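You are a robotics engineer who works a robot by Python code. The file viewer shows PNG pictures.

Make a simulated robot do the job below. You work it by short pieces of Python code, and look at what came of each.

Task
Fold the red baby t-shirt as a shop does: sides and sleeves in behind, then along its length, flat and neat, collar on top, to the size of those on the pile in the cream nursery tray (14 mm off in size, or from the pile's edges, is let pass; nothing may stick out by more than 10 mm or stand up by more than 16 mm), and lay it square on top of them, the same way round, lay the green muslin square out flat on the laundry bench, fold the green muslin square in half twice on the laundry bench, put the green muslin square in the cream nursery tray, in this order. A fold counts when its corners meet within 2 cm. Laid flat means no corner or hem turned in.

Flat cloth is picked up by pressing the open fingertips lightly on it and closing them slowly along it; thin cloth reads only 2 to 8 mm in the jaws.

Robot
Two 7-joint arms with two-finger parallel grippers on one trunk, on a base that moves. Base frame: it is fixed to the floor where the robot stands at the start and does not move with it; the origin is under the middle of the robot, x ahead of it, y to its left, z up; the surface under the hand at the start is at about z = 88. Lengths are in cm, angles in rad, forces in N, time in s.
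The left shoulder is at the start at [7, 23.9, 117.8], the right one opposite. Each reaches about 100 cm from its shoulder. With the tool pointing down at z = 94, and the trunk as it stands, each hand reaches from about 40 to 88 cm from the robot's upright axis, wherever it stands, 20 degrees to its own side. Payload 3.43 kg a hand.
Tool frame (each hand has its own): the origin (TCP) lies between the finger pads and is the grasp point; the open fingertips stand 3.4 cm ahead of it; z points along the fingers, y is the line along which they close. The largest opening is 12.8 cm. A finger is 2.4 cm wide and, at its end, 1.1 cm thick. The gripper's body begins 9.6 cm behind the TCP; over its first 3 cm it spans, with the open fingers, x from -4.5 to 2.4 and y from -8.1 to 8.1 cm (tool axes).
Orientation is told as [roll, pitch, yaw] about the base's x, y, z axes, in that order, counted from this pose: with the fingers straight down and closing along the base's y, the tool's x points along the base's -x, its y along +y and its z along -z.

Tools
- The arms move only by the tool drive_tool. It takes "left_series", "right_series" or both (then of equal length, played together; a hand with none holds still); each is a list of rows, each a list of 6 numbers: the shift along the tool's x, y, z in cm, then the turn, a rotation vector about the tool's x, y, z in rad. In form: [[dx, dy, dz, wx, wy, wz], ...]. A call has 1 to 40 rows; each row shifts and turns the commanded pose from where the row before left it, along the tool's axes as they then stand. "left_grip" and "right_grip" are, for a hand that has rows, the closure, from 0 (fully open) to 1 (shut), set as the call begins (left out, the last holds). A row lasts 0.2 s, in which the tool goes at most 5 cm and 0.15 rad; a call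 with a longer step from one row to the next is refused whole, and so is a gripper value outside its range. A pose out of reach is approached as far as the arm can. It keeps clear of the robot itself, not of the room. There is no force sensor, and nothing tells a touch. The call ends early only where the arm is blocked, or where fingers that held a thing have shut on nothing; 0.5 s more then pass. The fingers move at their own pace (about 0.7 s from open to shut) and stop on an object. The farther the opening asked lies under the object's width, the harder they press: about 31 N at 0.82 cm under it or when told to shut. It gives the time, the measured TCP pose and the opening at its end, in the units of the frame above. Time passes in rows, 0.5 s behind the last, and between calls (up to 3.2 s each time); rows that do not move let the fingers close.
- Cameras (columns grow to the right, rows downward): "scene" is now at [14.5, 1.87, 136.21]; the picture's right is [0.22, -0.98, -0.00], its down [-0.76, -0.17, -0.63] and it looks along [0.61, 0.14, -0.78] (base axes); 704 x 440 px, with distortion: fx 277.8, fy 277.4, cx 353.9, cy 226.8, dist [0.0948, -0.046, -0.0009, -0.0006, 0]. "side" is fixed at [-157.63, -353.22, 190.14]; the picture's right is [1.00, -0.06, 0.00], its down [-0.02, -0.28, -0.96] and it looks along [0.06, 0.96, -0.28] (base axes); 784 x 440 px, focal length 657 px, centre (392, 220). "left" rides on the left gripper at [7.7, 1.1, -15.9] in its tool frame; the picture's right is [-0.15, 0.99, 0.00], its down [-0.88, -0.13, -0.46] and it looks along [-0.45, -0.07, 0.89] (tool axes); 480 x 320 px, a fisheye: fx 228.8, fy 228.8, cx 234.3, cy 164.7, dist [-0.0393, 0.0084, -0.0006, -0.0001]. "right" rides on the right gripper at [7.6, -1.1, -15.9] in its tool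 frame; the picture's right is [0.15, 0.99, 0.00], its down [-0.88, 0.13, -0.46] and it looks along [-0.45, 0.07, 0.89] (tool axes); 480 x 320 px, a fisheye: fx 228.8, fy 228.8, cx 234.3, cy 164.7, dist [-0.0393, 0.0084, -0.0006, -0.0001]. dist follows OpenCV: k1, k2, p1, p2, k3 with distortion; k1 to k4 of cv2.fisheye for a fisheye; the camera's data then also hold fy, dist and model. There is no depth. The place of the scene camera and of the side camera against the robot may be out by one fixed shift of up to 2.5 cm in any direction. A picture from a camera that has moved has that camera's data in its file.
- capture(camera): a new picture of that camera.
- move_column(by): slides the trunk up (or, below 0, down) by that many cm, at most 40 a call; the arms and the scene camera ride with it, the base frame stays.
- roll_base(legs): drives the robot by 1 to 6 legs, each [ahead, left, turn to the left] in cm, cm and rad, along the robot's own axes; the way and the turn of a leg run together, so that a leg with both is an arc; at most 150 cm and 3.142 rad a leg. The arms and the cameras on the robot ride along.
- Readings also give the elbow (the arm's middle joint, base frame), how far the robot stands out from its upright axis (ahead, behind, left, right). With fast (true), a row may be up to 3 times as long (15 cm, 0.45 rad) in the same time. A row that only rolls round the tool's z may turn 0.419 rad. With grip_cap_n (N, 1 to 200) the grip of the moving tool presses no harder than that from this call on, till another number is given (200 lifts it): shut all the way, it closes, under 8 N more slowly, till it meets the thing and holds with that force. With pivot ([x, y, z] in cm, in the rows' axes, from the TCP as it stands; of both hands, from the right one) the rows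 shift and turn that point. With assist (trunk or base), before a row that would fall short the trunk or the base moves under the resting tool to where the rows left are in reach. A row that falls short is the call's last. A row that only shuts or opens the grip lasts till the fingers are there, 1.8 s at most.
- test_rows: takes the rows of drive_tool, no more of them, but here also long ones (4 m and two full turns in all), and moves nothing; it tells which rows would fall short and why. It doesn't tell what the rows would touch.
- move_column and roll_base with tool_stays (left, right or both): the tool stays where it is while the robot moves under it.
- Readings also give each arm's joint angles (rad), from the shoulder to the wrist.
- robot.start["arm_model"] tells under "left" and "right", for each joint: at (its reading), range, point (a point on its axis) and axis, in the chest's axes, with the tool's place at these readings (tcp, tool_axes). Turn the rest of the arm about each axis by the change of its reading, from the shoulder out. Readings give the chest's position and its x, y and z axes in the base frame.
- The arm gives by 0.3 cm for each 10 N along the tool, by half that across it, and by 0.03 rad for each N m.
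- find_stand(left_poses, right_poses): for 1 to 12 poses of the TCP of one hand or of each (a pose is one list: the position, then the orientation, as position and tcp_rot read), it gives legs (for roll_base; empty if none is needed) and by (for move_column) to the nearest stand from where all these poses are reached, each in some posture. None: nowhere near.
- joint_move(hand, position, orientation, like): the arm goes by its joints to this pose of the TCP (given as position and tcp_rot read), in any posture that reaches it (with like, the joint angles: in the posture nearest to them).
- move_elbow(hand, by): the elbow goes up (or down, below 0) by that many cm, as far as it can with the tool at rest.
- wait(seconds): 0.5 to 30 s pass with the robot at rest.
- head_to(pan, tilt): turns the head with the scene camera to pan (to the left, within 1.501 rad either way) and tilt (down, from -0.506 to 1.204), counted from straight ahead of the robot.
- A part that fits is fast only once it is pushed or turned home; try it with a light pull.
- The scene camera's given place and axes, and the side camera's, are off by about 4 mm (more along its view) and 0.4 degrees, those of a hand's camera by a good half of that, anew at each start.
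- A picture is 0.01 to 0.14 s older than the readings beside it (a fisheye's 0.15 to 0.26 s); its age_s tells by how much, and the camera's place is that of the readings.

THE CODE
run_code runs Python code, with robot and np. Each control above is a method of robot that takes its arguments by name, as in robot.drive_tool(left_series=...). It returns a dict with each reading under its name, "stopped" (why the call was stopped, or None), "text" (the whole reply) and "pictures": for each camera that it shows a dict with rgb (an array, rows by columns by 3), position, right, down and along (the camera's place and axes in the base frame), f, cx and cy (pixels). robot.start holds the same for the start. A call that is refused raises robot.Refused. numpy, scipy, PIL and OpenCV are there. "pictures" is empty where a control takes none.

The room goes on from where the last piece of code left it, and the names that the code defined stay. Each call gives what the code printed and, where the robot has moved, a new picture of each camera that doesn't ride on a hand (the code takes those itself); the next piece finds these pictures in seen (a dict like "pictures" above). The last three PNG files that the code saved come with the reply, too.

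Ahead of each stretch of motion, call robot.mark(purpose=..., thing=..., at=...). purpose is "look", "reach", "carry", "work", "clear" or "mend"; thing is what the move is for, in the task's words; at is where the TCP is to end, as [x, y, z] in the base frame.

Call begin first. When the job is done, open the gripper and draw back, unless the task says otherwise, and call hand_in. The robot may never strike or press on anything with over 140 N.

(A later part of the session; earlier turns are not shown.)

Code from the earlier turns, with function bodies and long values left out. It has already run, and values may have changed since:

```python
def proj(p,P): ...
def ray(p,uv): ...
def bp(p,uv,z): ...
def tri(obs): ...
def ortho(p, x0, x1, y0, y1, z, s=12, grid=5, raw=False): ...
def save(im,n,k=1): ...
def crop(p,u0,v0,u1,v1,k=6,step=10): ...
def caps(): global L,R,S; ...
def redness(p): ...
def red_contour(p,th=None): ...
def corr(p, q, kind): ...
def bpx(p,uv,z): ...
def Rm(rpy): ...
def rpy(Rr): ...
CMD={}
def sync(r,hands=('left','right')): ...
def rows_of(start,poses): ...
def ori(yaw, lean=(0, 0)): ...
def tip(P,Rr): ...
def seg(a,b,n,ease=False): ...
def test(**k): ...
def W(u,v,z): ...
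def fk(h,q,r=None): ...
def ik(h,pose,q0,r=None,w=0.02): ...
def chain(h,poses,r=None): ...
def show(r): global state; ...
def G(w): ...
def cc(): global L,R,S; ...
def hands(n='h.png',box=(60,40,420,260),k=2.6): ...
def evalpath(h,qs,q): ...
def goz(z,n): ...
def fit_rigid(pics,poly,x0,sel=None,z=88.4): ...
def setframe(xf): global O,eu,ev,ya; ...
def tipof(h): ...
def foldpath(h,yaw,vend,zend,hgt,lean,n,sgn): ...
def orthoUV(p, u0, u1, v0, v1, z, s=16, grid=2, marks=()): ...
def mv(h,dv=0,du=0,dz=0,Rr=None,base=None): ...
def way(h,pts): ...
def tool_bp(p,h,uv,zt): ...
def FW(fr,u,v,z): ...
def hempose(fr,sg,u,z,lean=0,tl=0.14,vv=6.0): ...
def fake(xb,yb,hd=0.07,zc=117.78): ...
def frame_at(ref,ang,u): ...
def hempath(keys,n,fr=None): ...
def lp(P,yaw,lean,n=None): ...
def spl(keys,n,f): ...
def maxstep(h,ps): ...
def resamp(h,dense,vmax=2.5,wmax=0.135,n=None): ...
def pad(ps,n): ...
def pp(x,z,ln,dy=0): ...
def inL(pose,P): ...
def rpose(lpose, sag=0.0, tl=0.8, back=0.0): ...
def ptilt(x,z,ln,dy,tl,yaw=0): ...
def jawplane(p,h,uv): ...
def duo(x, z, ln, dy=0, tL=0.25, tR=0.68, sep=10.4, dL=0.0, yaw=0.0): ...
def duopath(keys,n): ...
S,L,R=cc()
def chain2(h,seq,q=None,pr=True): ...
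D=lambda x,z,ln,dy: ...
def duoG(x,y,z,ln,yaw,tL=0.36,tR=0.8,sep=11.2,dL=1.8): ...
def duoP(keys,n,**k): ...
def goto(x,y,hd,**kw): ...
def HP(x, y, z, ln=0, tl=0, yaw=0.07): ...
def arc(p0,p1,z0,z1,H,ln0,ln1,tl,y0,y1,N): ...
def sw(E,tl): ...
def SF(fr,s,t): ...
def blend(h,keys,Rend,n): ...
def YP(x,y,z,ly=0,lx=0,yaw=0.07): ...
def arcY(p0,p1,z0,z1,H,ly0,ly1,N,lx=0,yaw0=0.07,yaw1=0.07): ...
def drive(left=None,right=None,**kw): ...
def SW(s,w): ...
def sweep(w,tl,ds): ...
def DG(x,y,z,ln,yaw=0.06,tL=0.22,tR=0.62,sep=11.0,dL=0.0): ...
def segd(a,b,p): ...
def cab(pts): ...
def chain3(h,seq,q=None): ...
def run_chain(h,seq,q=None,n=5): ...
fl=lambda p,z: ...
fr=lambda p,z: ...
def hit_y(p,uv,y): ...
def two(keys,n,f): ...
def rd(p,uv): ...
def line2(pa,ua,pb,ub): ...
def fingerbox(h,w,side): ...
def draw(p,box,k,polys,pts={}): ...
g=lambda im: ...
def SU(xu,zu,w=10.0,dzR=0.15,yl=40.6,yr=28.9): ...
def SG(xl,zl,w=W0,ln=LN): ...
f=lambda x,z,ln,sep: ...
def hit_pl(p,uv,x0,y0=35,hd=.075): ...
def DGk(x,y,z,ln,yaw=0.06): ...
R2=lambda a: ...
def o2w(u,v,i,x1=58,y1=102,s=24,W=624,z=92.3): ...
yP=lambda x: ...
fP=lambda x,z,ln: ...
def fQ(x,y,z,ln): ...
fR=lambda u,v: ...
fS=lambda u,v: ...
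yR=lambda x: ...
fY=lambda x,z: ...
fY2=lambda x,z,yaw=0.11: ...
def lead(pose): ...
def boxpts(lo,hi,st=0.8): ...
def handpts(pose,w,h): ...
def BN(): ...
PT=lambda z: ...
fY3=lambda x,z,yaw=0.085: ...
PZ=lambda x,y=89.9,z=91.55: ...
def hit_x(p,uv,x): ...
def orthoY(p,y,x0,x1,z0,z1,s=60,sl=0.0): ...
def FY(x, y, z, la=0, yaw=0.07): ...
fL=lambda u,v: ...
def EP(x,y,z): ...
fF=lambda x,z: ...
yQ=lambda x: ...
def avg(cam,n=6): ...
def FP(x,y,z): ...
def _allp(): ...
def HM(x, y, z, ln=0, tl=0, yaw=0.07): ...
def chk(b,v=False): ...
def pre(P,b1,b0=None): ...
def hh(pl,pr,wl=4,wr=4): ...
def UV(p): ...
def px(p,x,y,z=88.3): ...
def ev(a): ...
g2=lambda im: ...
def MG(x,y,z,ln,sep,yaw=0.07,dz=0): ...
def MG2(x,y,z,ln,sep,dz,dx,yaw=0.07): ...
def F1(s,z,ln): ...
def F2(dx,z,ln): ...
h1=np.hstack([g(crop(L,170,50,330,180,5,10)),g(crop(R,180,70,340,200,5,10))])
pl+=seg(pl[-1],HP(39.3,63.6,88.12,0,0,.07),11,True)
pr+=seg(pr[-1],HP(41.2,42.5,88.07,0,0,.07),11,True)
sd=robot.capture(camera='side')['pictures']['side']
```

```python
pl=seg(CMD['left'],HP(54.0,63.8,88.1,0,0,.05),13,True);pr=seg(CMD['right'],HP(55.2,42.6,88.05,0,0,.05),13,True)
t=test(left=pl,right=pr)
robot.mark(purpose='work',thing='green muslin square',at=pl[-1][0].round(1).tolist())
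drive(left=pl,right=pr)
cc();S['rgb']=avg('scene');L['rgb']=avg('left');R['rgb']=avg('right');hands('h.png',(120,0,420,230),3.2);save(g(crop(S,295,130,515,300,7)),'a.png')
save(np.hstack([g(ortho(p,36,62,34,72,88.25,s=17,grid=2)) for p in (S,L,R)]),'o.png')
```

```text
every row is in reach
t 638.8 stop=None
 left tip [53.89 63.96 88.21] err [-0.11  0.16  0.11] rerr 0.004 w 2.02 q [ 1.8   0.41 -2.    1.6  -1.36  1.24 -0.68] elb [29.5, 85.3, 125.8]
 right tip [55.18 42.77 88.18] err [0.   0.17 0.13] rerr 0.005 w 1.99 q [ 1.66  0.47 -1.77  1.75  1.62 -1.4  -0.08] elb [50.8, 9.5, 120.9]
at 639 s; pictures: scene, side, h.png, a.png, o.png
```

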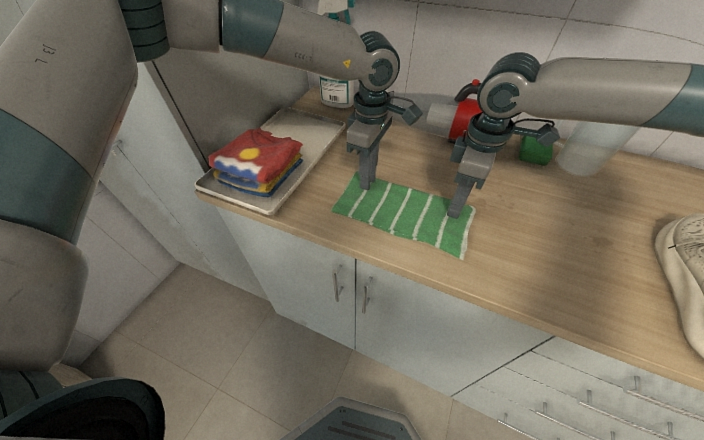

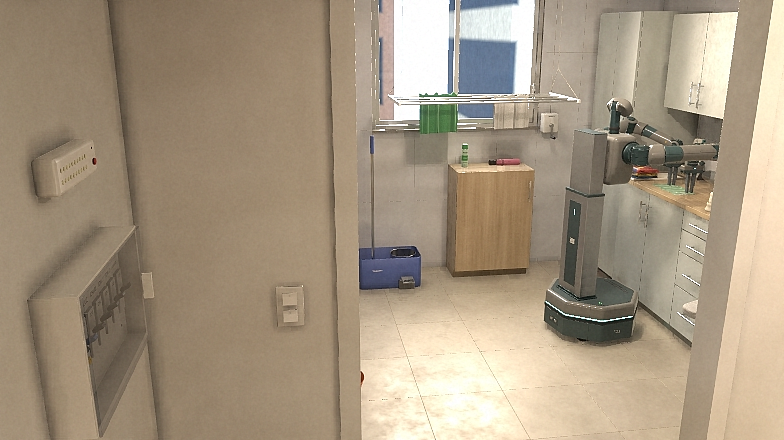

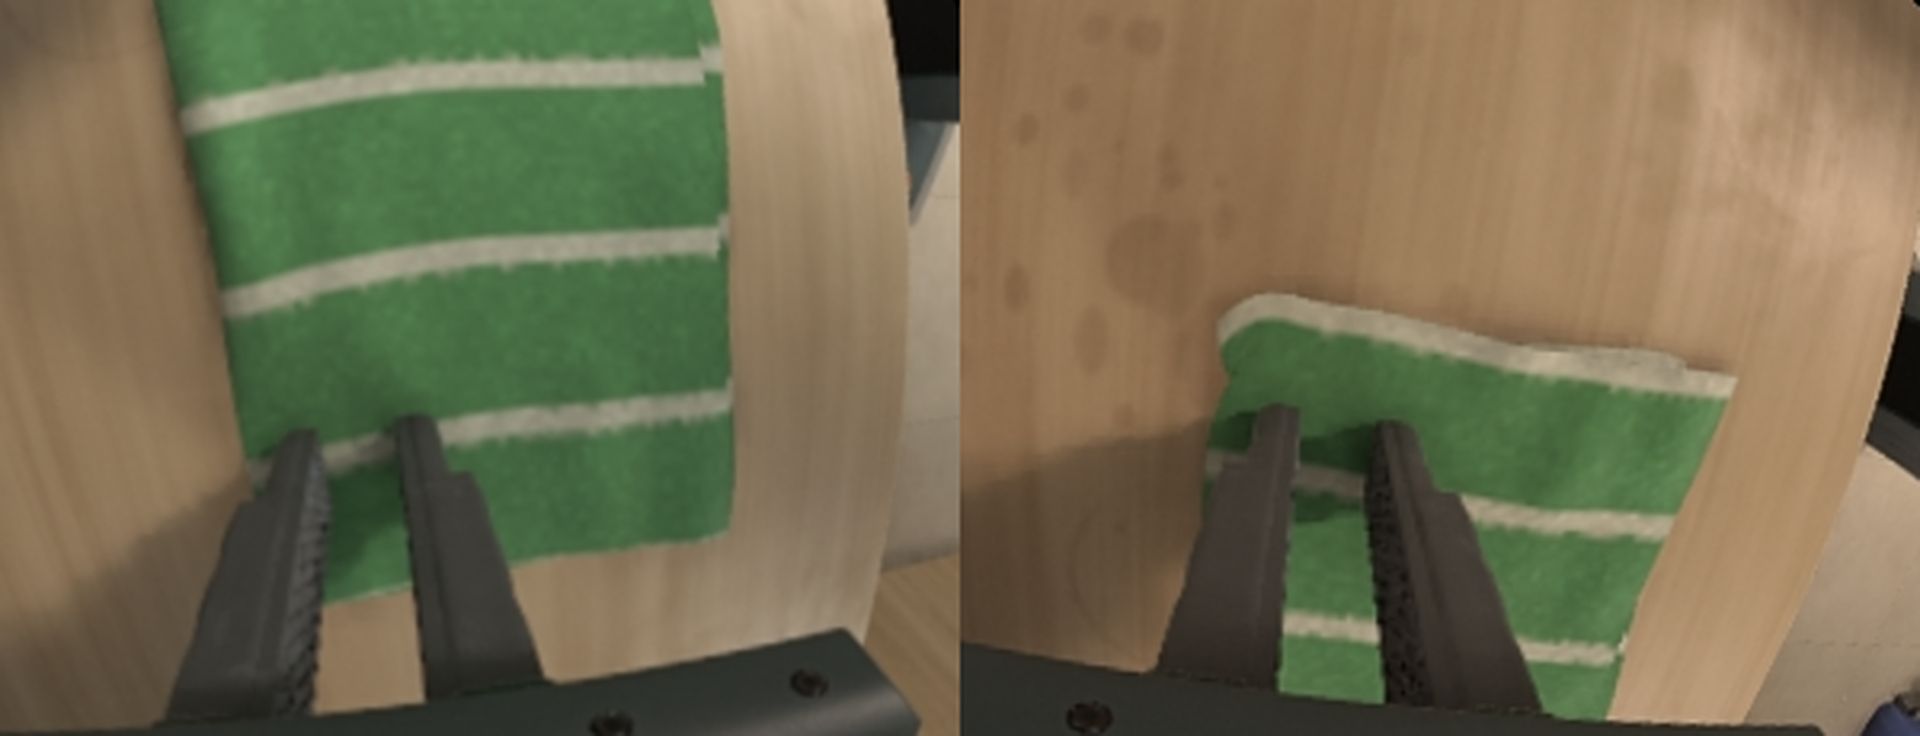

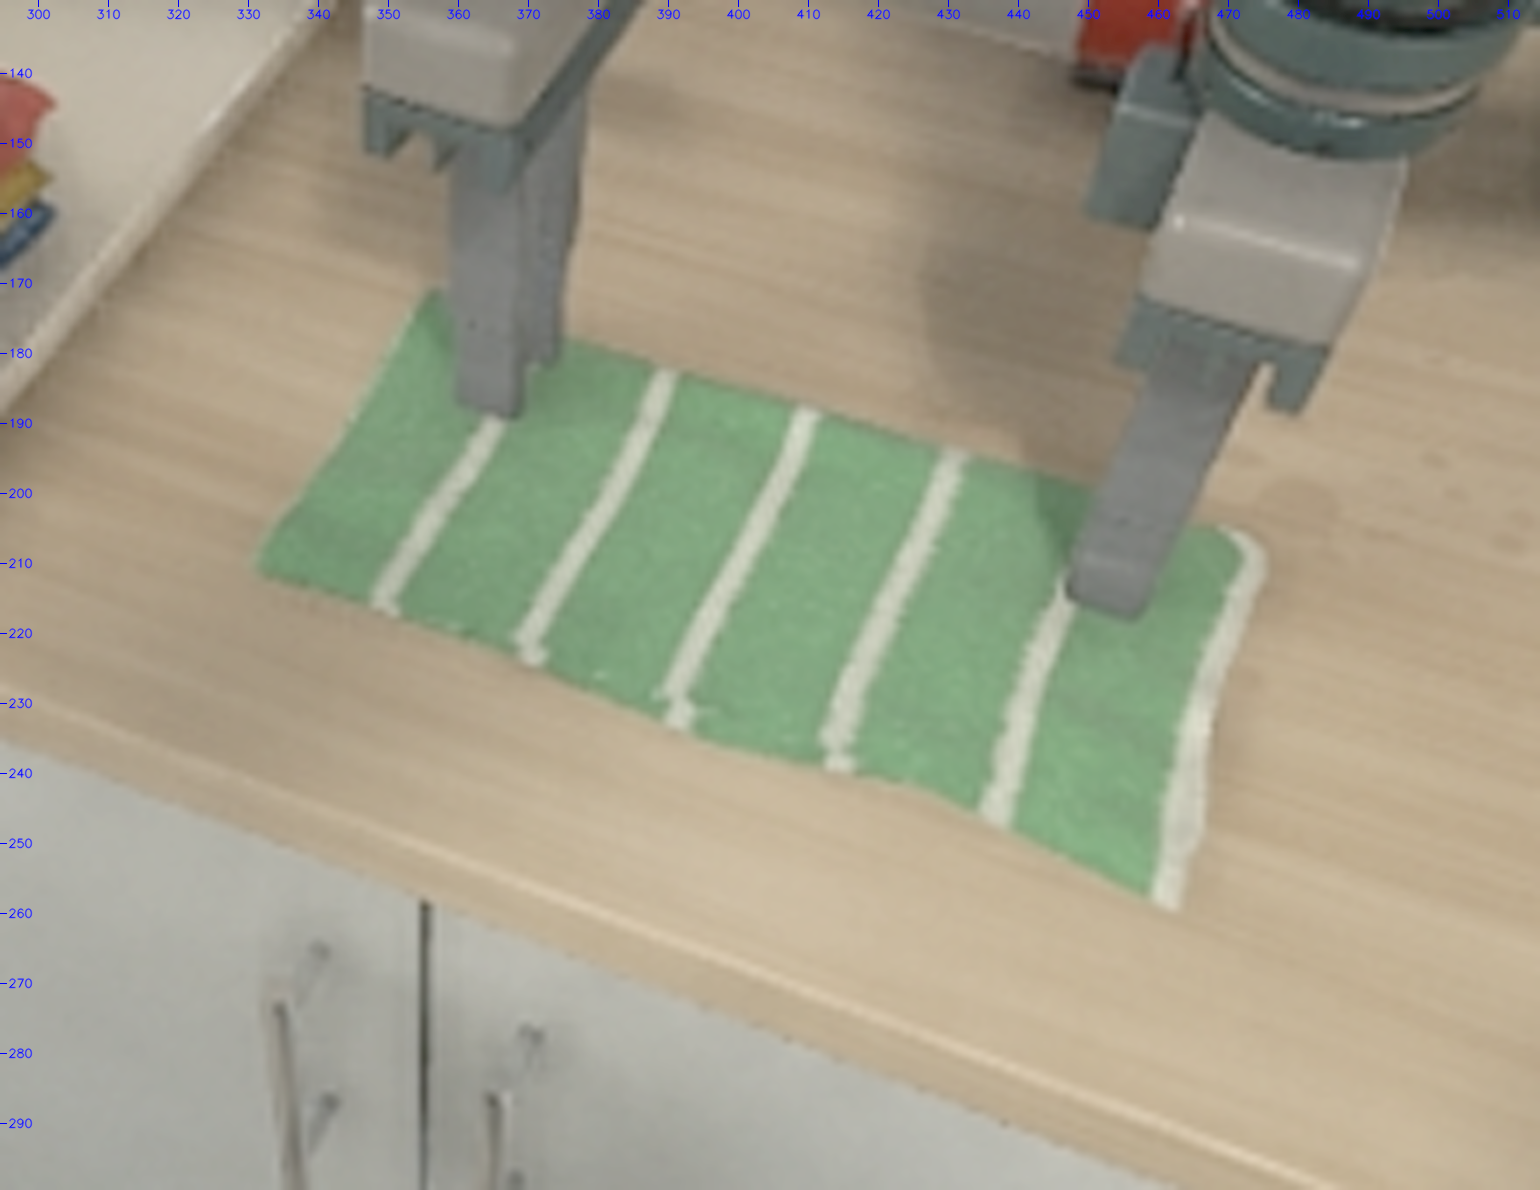

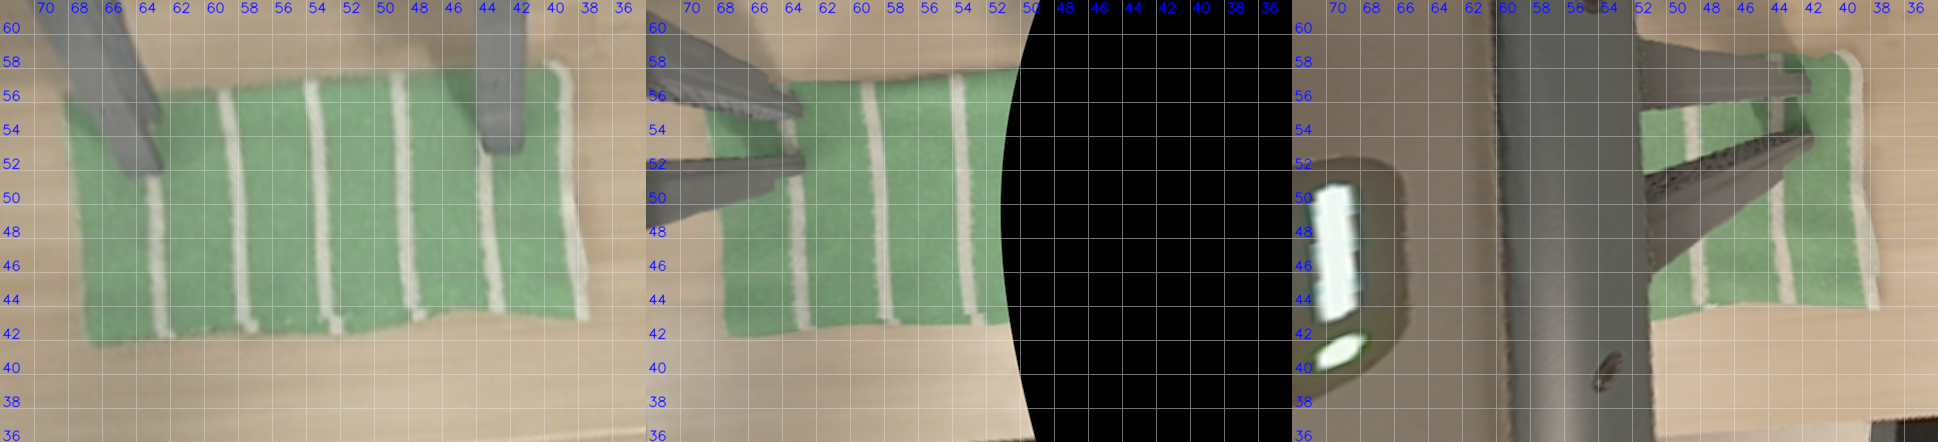

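```python
print('top',bp(R,(362.8,118),88.15),'bottom',bp(R,(346.6,112.8),88.1))
robot.mark(purpose='work',thing='green muslin square',at=HP(57,42.3,88.35)[0].round(1).tolist())
pr=way('right',[(HP(55.0,42.3,88.5,0,0,.05),2),(HP(55.0,42.2,88.3,0,0,.05),1),(HP(56.7,42.3,88.3,0,0,.05),5)])
drive(right=pr)
cc();R['rgb']=avg('right');save(g(crop(R,180,70,380,200,8,10)),'h.png');save(g(ortho(R,40,62,34,54,88.2,s=45,grid=1)),'o.png')
```

```text
top [[43.63 37.46 88.15]] bottom [[45.64 37.5  88.1 ]]
t 640.7 stop=None
 left tip [53.97 63.95 88.2 ] err [-0.04  0.14  0.1 ] rerr 0.005 w 2.02 q [ 1.8   0.41 -2.    1.6  -1.37  1.24 -0.68] elb [29.5, 85.3, 125.9]
 right tip [56.75 42.38 88.31] err [0.07 0.08 0.01] rerr 0.005 w 2.02 q [ 1.66  0.48 -1.76  1.71  1.63 -1.41 -0.12] elb [50.8, 9.3, 120.8]
at 641 s; pictures: scene, side, h.png, o.png
```

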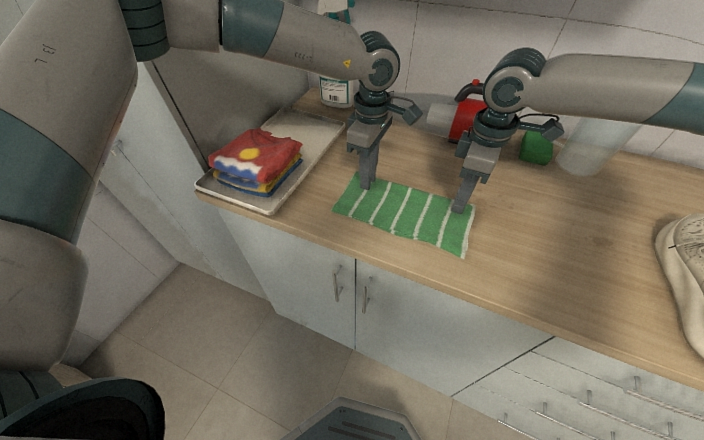

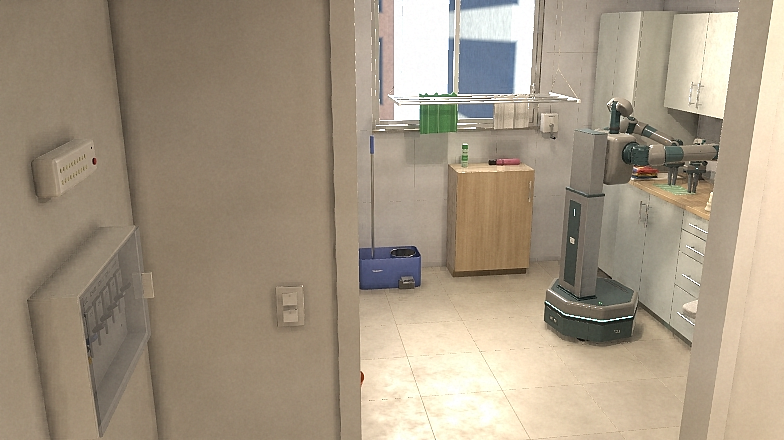

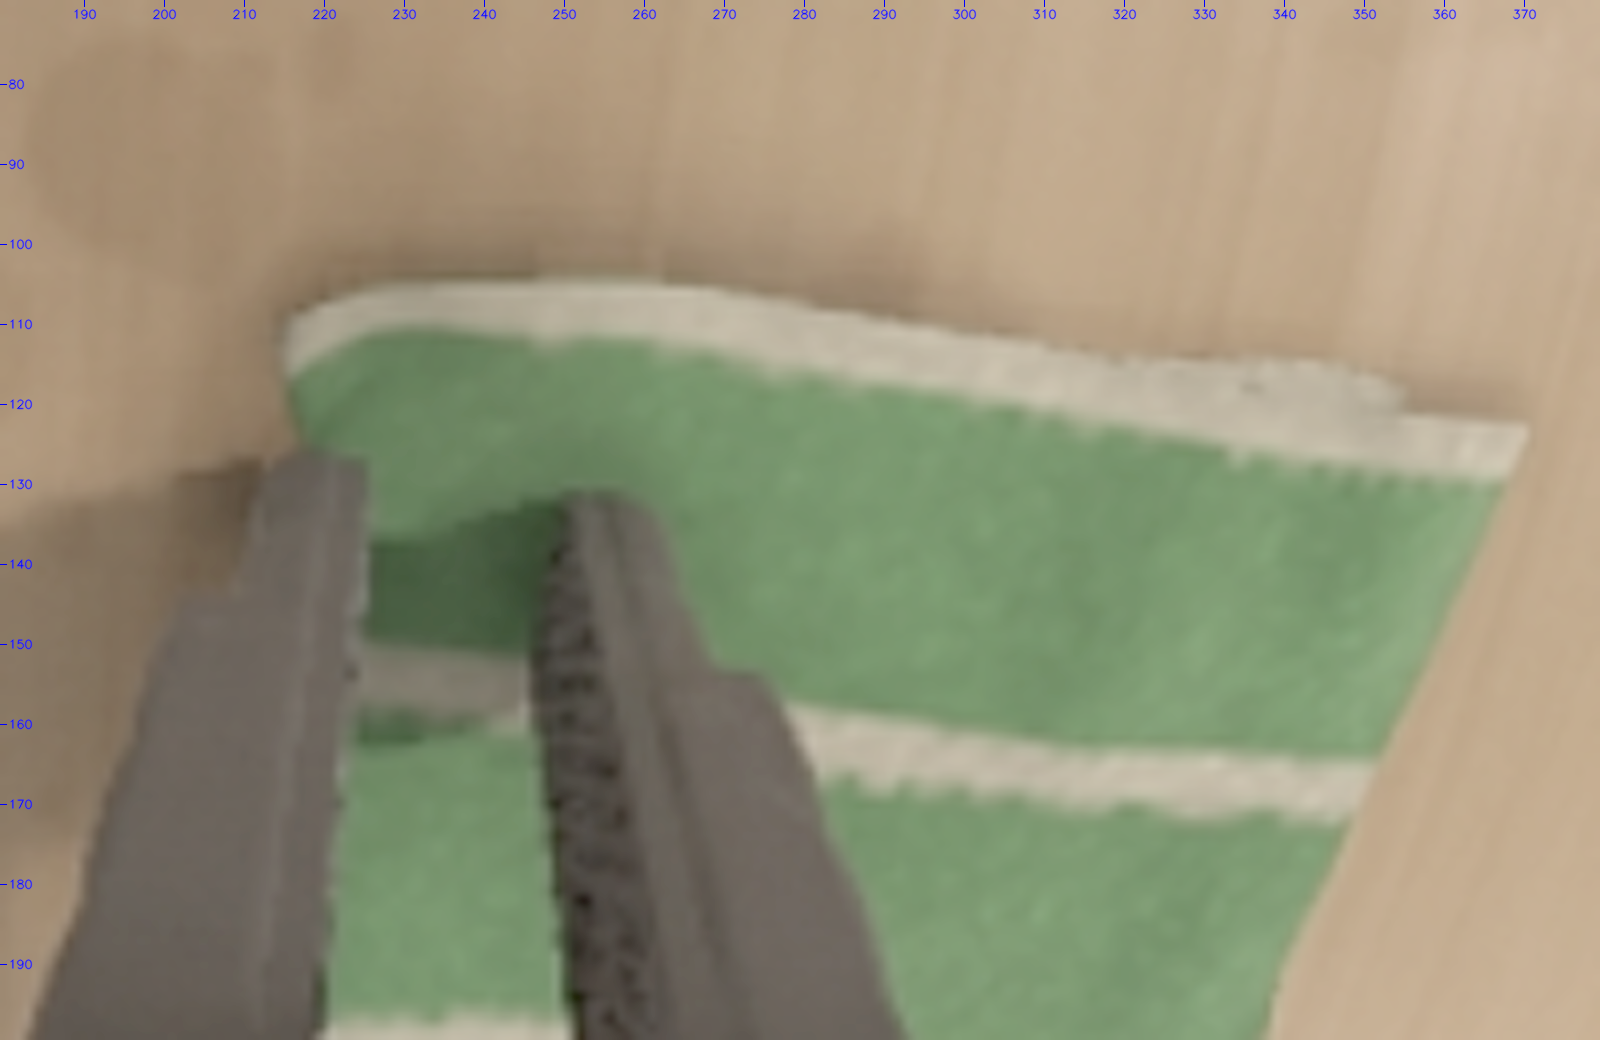

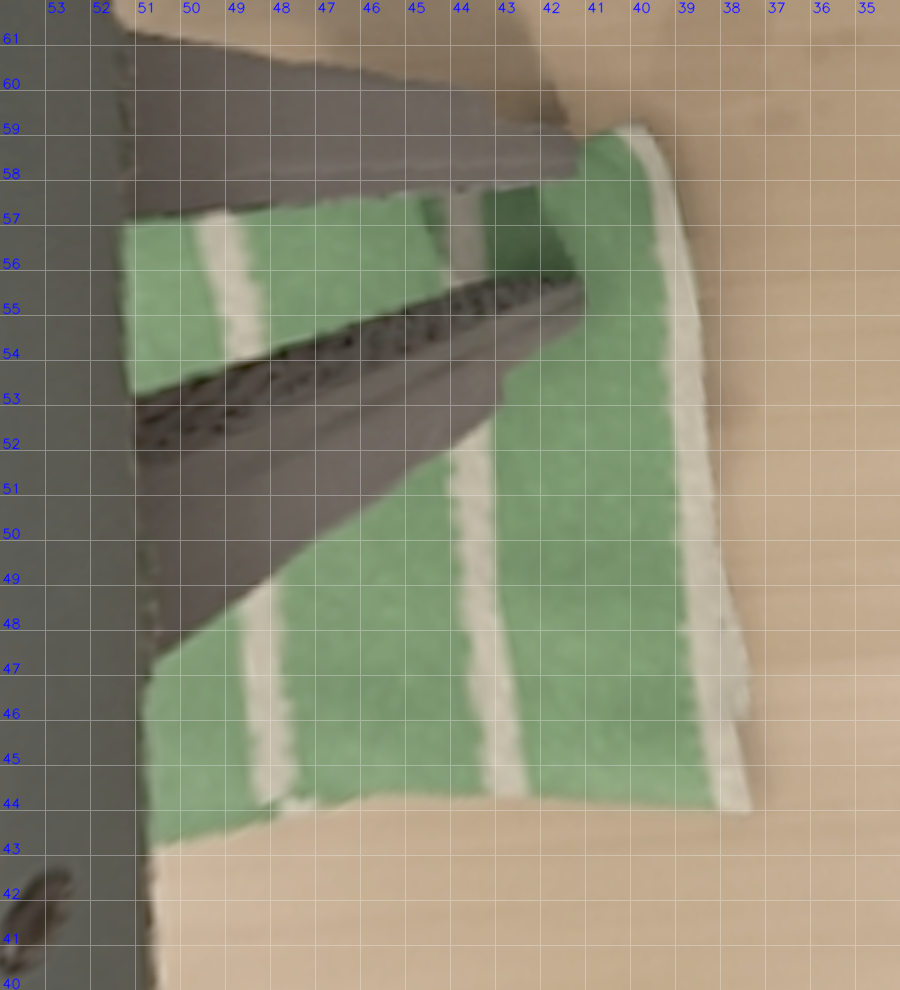

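```python
Ws=8.4;ys=0.27;es,ns=ev(ys)
def NF(x,y,z,w=Ws,yaw=ys,ln=0.012,tl=0.0):
    e_,n_=ev(yaw);c=np.array([x,y])+(w/2+.55)*e_-1.2*n_   # (x,y): +y edge of the near fingertip
    return HP(c[0],c[1],z+ln*(w/2+.55),ln,tl,yaw)
robot.mark(purpose='mend',thing='green muslin square',at=NF(46.9,37.85,88)[0].round(1).tolist())
t0=tipof('right')
pr=way('right',[(HP(t0[0],t0[1],90.3,0,0,.05),2),(NF(46.9,37.8,90.3),4)])
drive(right=pr[:2],quiet=True);drive(right=pr[2:],rw=Ws)
cc();R['rgb']=avg('right');S['rgb']=avg('scene');save(g(crop(R,230,90,340,190,12,5)),'h.png');save(g(ortho(R,41,53,33,45,88.12,s=80,grid=1)),'o.png');save(g(crop(S,440,195,490,275,14,5)),'a.png')
```

```text
t 643.2 stop=None
 left tip [53.97 63.94 88.2 ] err [-0.04  0.13  0.1 ] rerr 0.006 w 2.02 q [ 1.8   0.41 -2.    1.6  -1.37  1.23 -0.68] elb [29.5, 85.3, 125.9]
 right tip [51.86 37.98 90.36] err [0.07 0.06 0.  ] rerr 0.002 w 8.45 q [ 1.7   0.59 -1.75  1.96  1.61 -1.42 -0.21] elb [49.8, 4.3, 122.3]
at 643 s; pictures: scene, side, h.png, o.png, a.png
```

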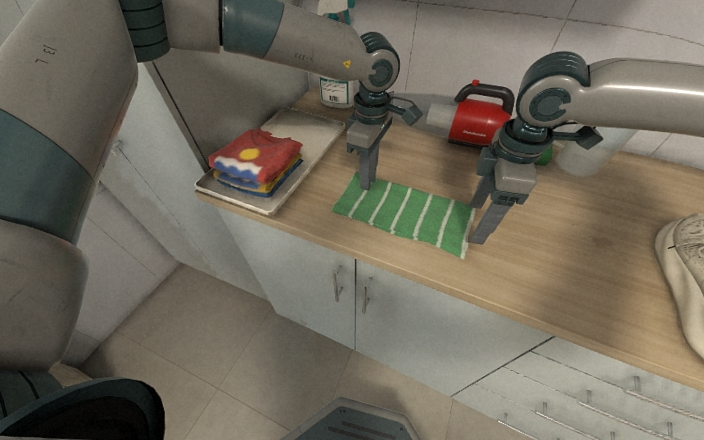

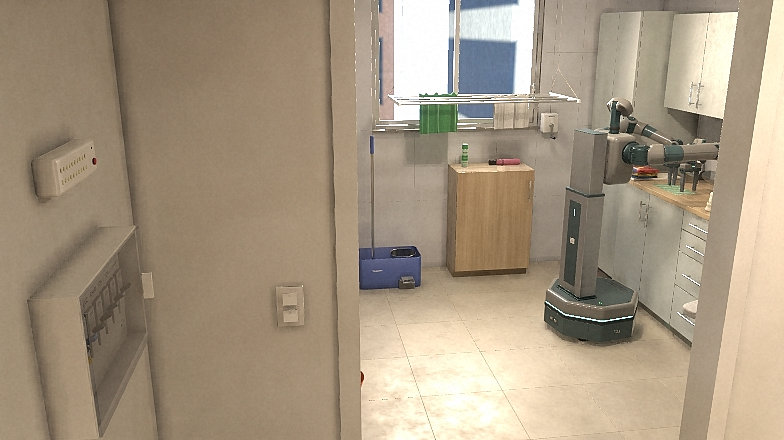

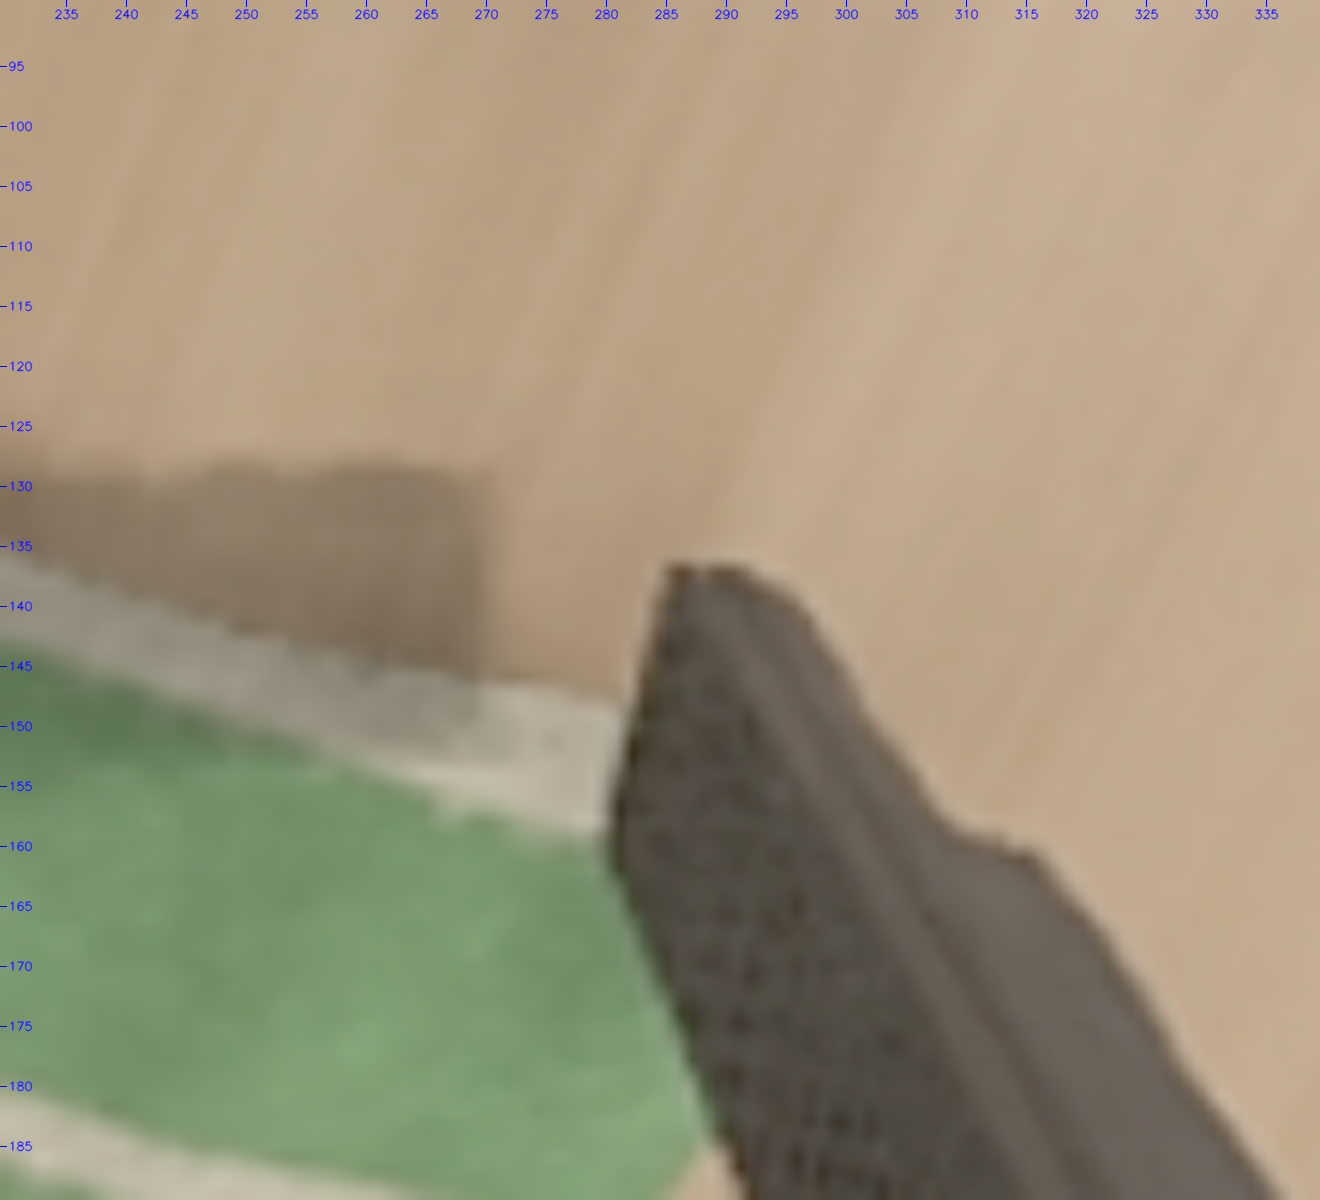

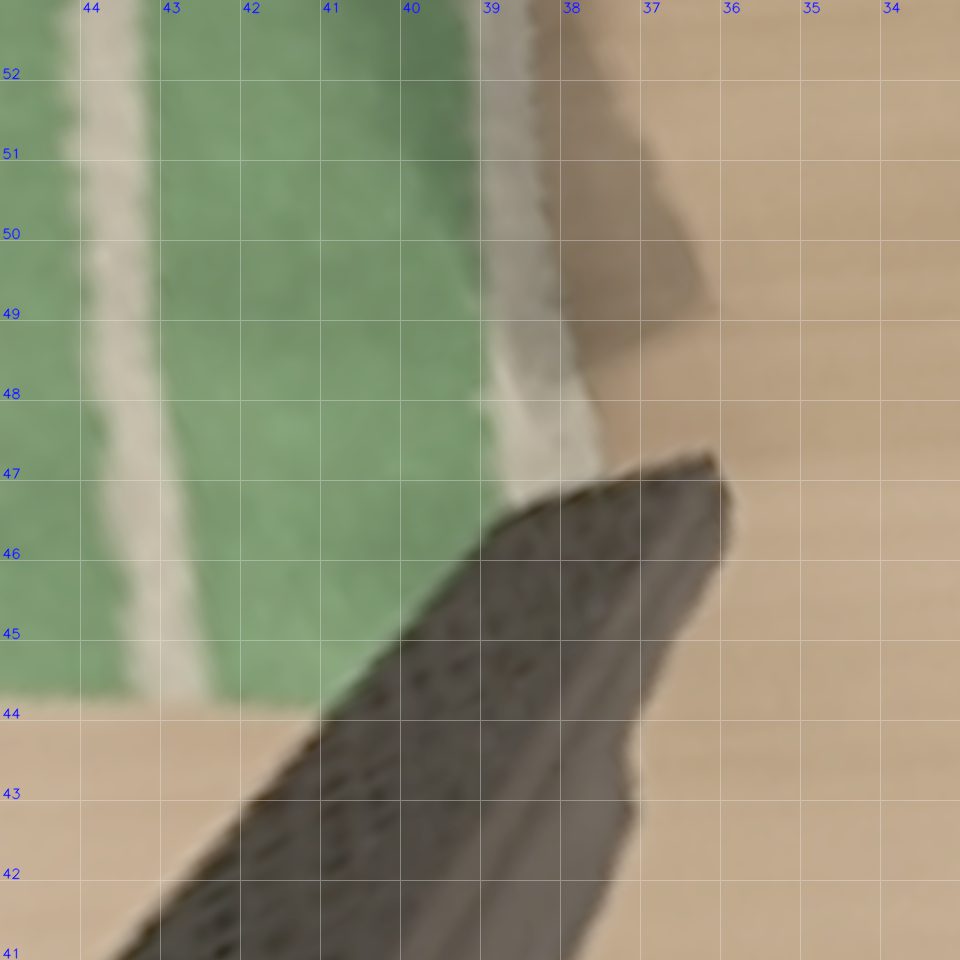

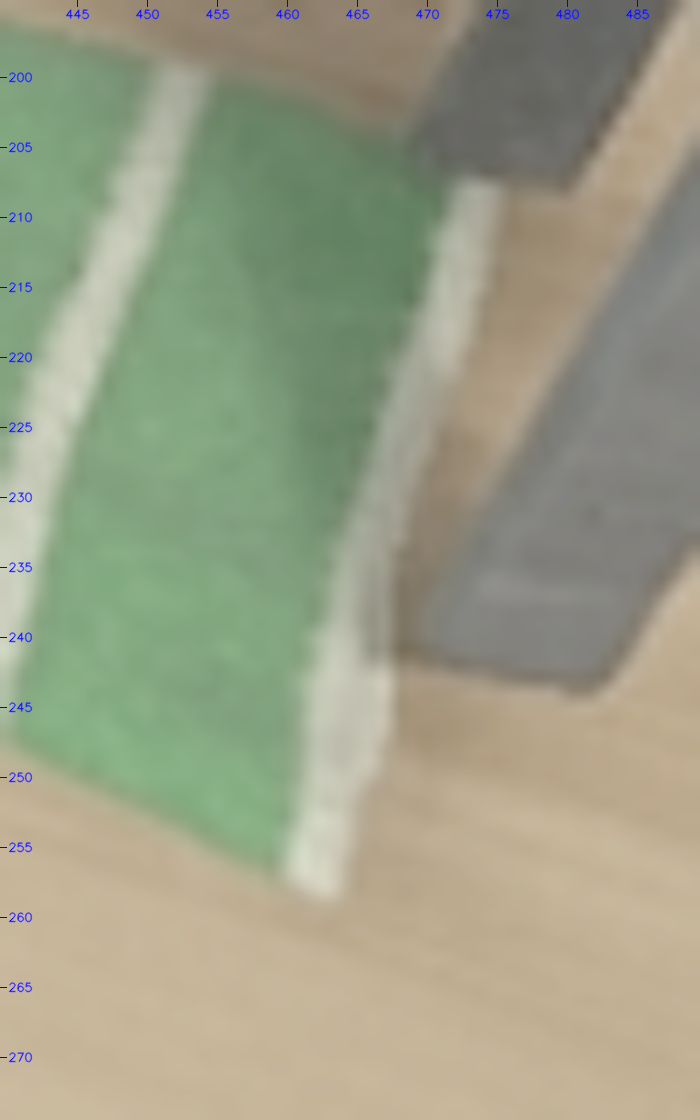

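```python
cc()
import inspect
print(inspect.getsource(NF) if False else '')
print(show() if False else '')
print('R tip',tipof('right'),'L tip',tipof('left'))
im=ortho(R,40,64,30,50,88.2,40,True) if False else None
try:
    a=ortho(R,40,64,30,50,88.2,40,1)
    save(g(a),'a.png',1)
except Exception as e:
    print('err',e)
save(g(R['rgb']),'b.png',2)
save(g(S['rgb']),'c.png',2)
```

```text
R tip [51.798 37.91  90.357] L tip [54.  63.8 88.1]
at 643 s; pictures: a.png, b.png, c.png
```

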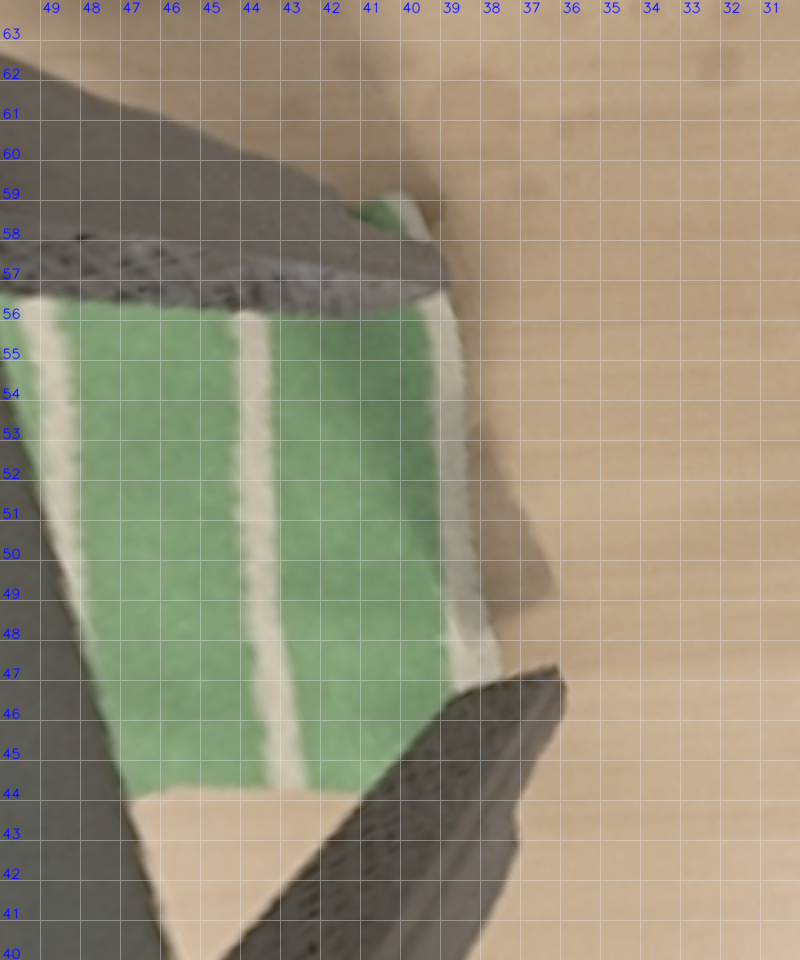

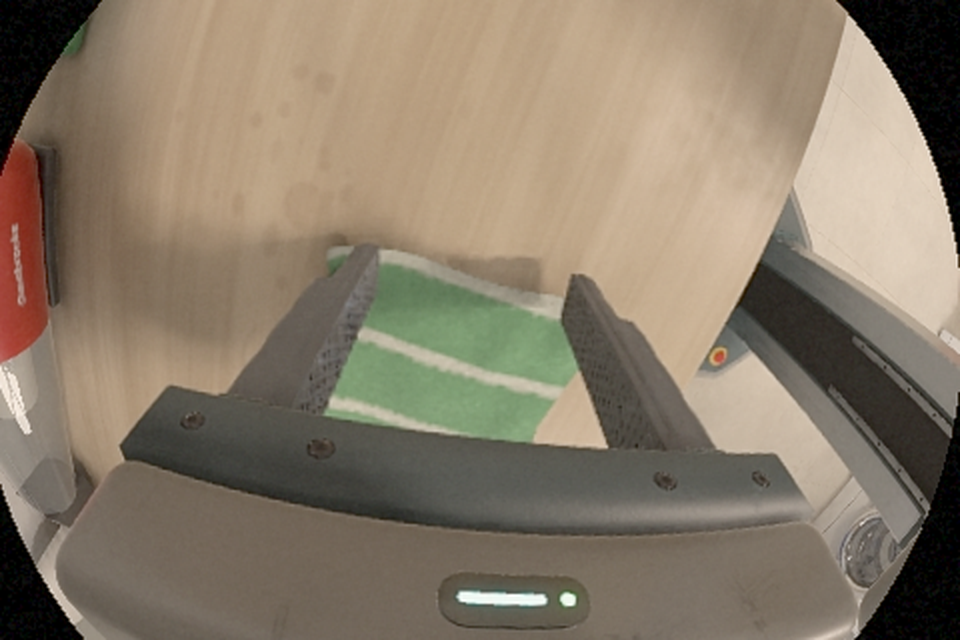

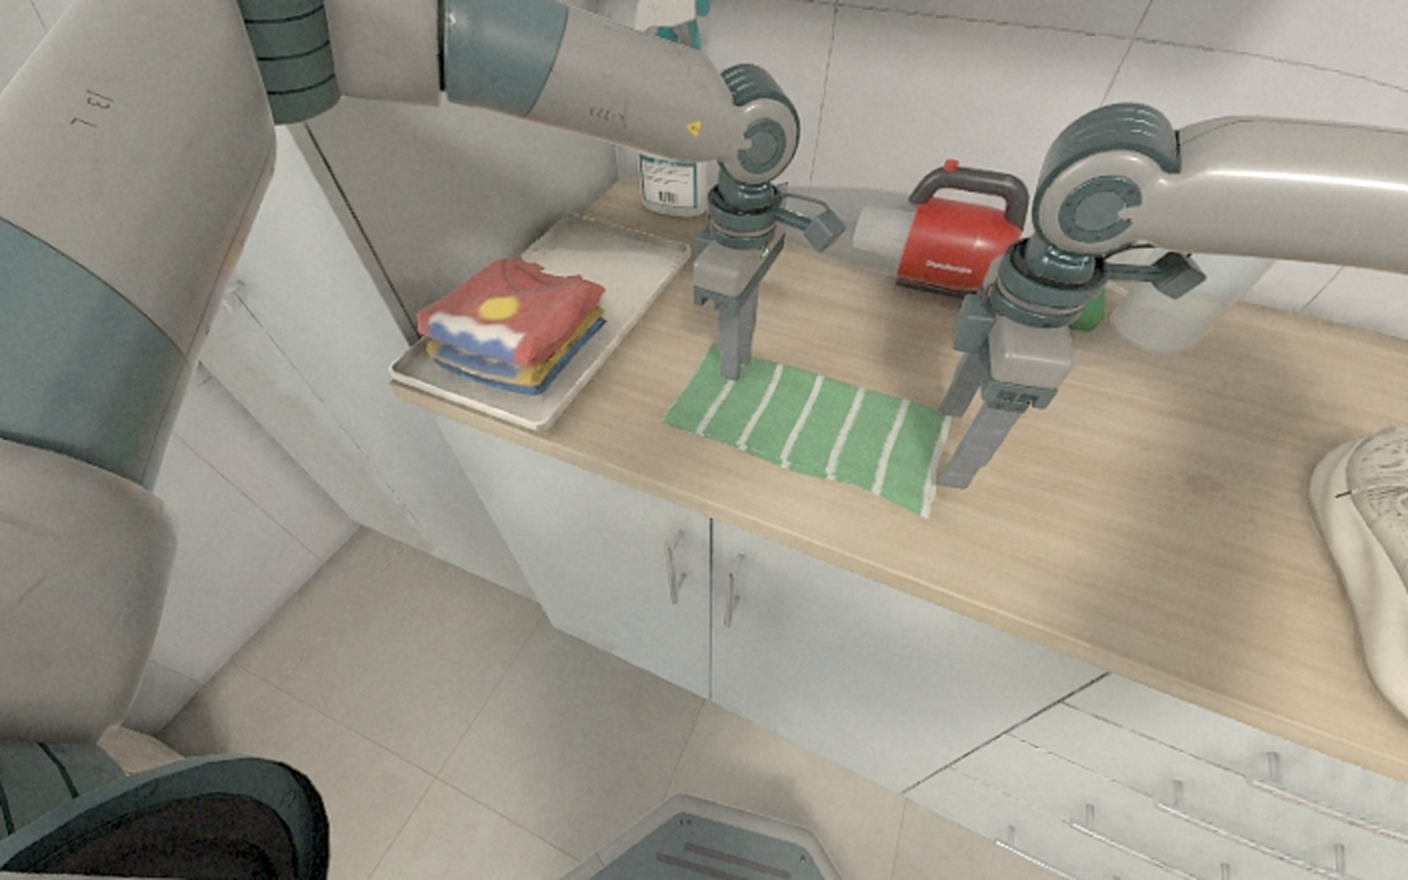

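```python
p=NF(46.9,37.8,87.9)
print(p)
robot.mark(purpose='work',thing='green muslin square',at=[51.8,37.9,87.9])
drive(right=way('right',[(NF(46.9,37.8,88.6),2),(p,2)]))
cc()
print('R tip',tipof('right'))
a=ortho(R,42,62,32,46,88.2,50,1)
save(g(a),'a.png',1)
save(g(ortho(S,40,62,32,72,88.2,25,2)),'c.png',1)
save(g(R['rgb']),'b.png',2)
```

```text
(array([51.759, 37.9  , 91.357]), array([[ 0.267, -0.964,  0.012],
       [-0.964, -0.267,  0.003],
       [-0.   , -0.012, -1.   ]]))
t 644.2 stop=None
 left tip [53.96 63.92 88.21] err [-0.05  0.11  0.11] rerr 0.006 w 2.02 q [ 1.8   0.41 -2.    1.6  -1.37  1.23 -0.68] elb [29.5, 85.3, 125.9]
 right tip [51.83 37.98 88.18] err [0.04 0.07 0.22] rerr 0.004 w 8.45 q [ 1.66  0.59 -1.77  1.96  1.57 -1.4  -0.21] elb [49.9, 4.4, 120.9]
R tip [51.798 37.91  87.957]
at 644 s; pictures: scene, side, a.png, c.png, b.png
```

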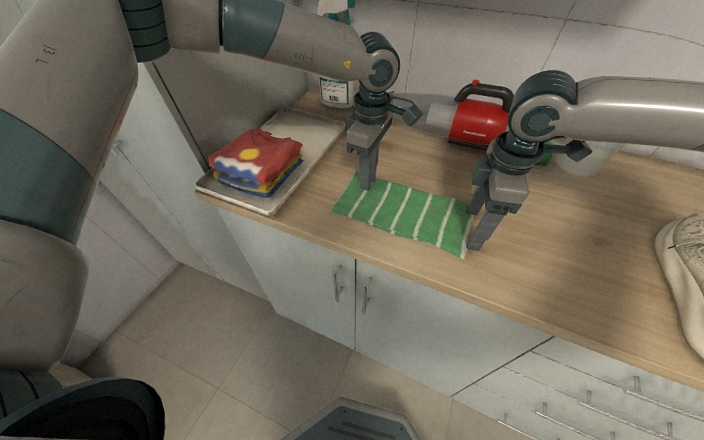

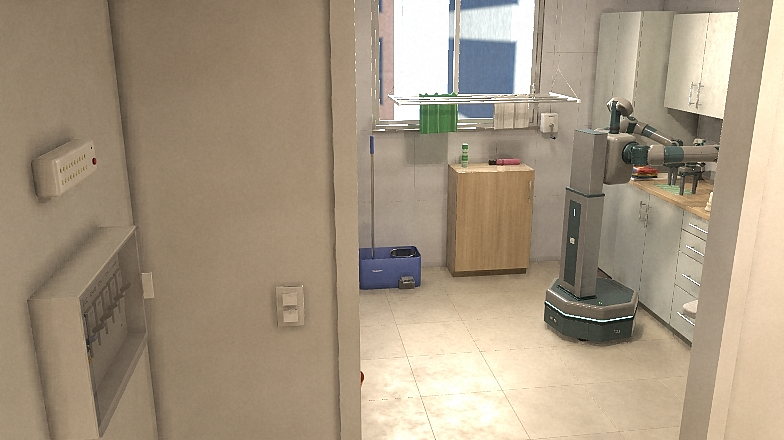

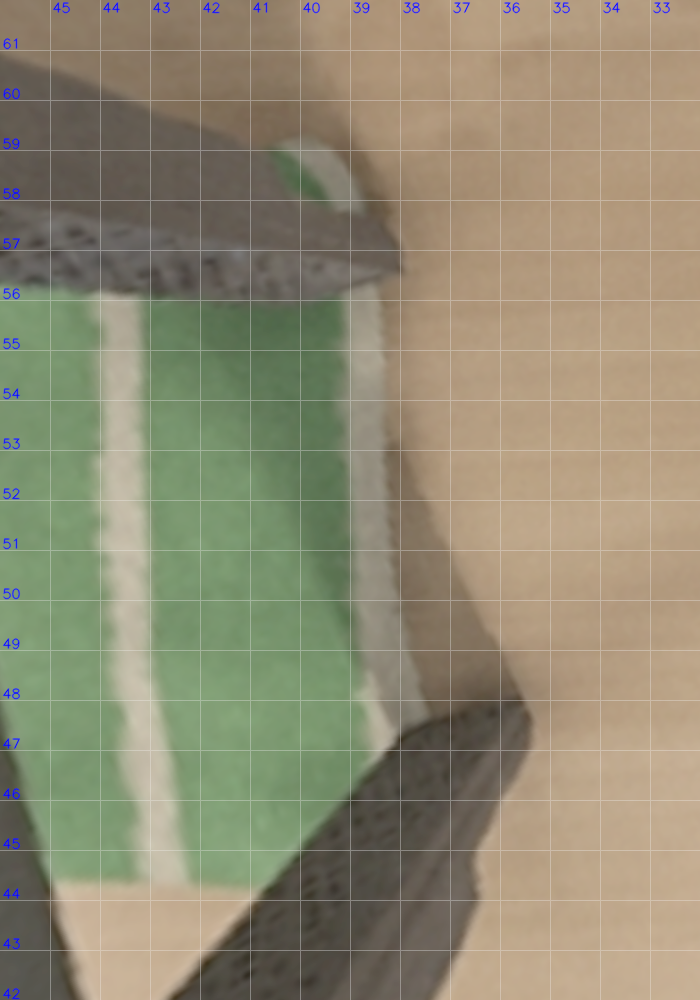

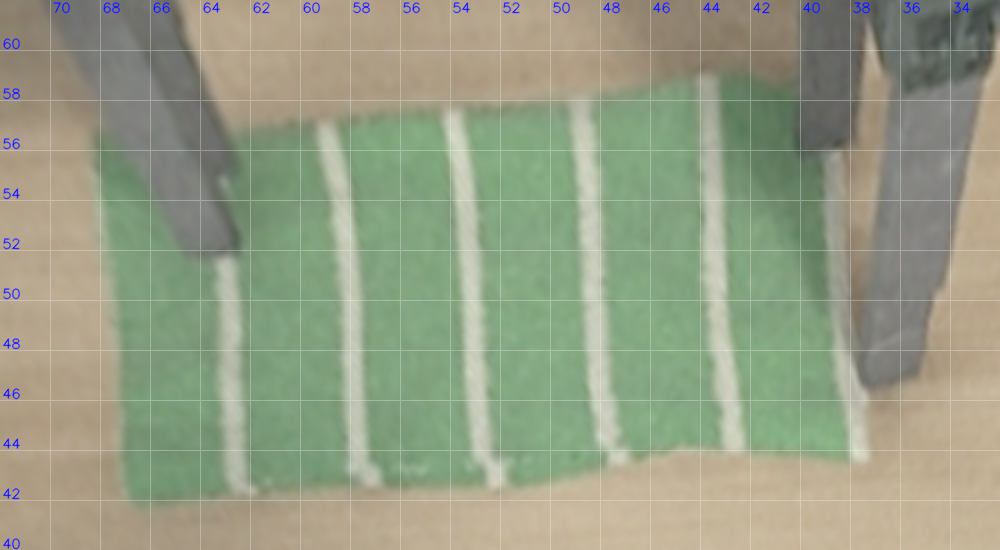

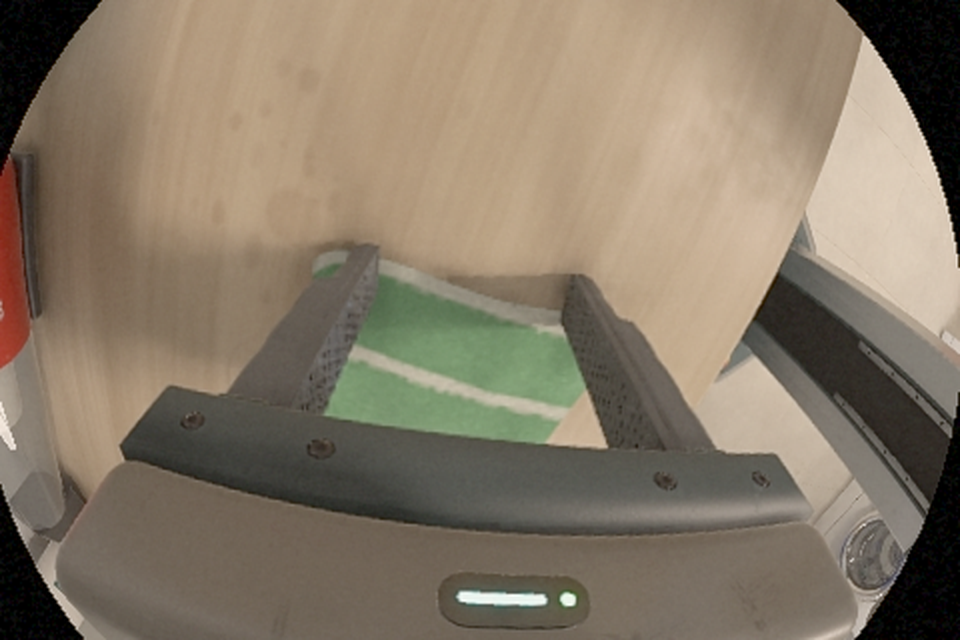

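```python
S0=S['rgb'].copy(); a0=ortho(S,40,62,32,50,88.2,40,1)
robot.mark(purpose='work',thing='green muslin square',at=[52.3,38.0,87.9])
drive(right=way('right',[(NF(46.9,37.8,87.9,w=8.9),1)]),rw=8.9)
drive(right=way('right',[(NF(46.9,37.8,87.9,w=9.4),1)]),rw=9.4)
cc()
print('R tip',tipof('right'))
a=ortho(R,42,62,32,46,88.2,50,1)
save(g(a),'a.png',1)
a1=ortho(S,40,62,32,50,88.2,40,1)
save(g(np.hstack([a0,a1])),'c.png',1)
```

```text
t 645.0 stop=None
 left tip [53.95 63.92 88.2 ] err [-0.06  0.11  0.1 ] rerr 0.006 w 2.02 q [ 1.8   0.41 -2.    1.6  -1.37  1.23 -0.68] elb [29.5, 85.3, 125.9]
 right tip [52.04 38.13 88.14] err [0.03 0.14 0.18] rerr 0.009 w 8.93 q [ 1.66  0.59 -1.77  1.94  1.58 -1.4  -0.22] elb [49.9, 4.5, 120.8]
t 645.8 stop=None
 left tip [53.96 63.92 88.2 ] err [-0.05  0.11  0.1 ] rerr 0.006 w 2.02 q [ 1.8   0.41 -2.    1.6  -1.37  1.23 -0.68] elb [29.5, 85.3, 125.9]
 right tip [52.29 38.17 88.15] err [0.03 0.12 0.19] rerr 0.007 w 9.42 q [ 1.66  0.59 -1.76  1.93  1.58 -1.4  -0.22] elb [50.0, 4.5, 120.8]
R tip [52.28  38.044 87.963]
at 646 s; pictures: scene, side, a.png, c.png
```

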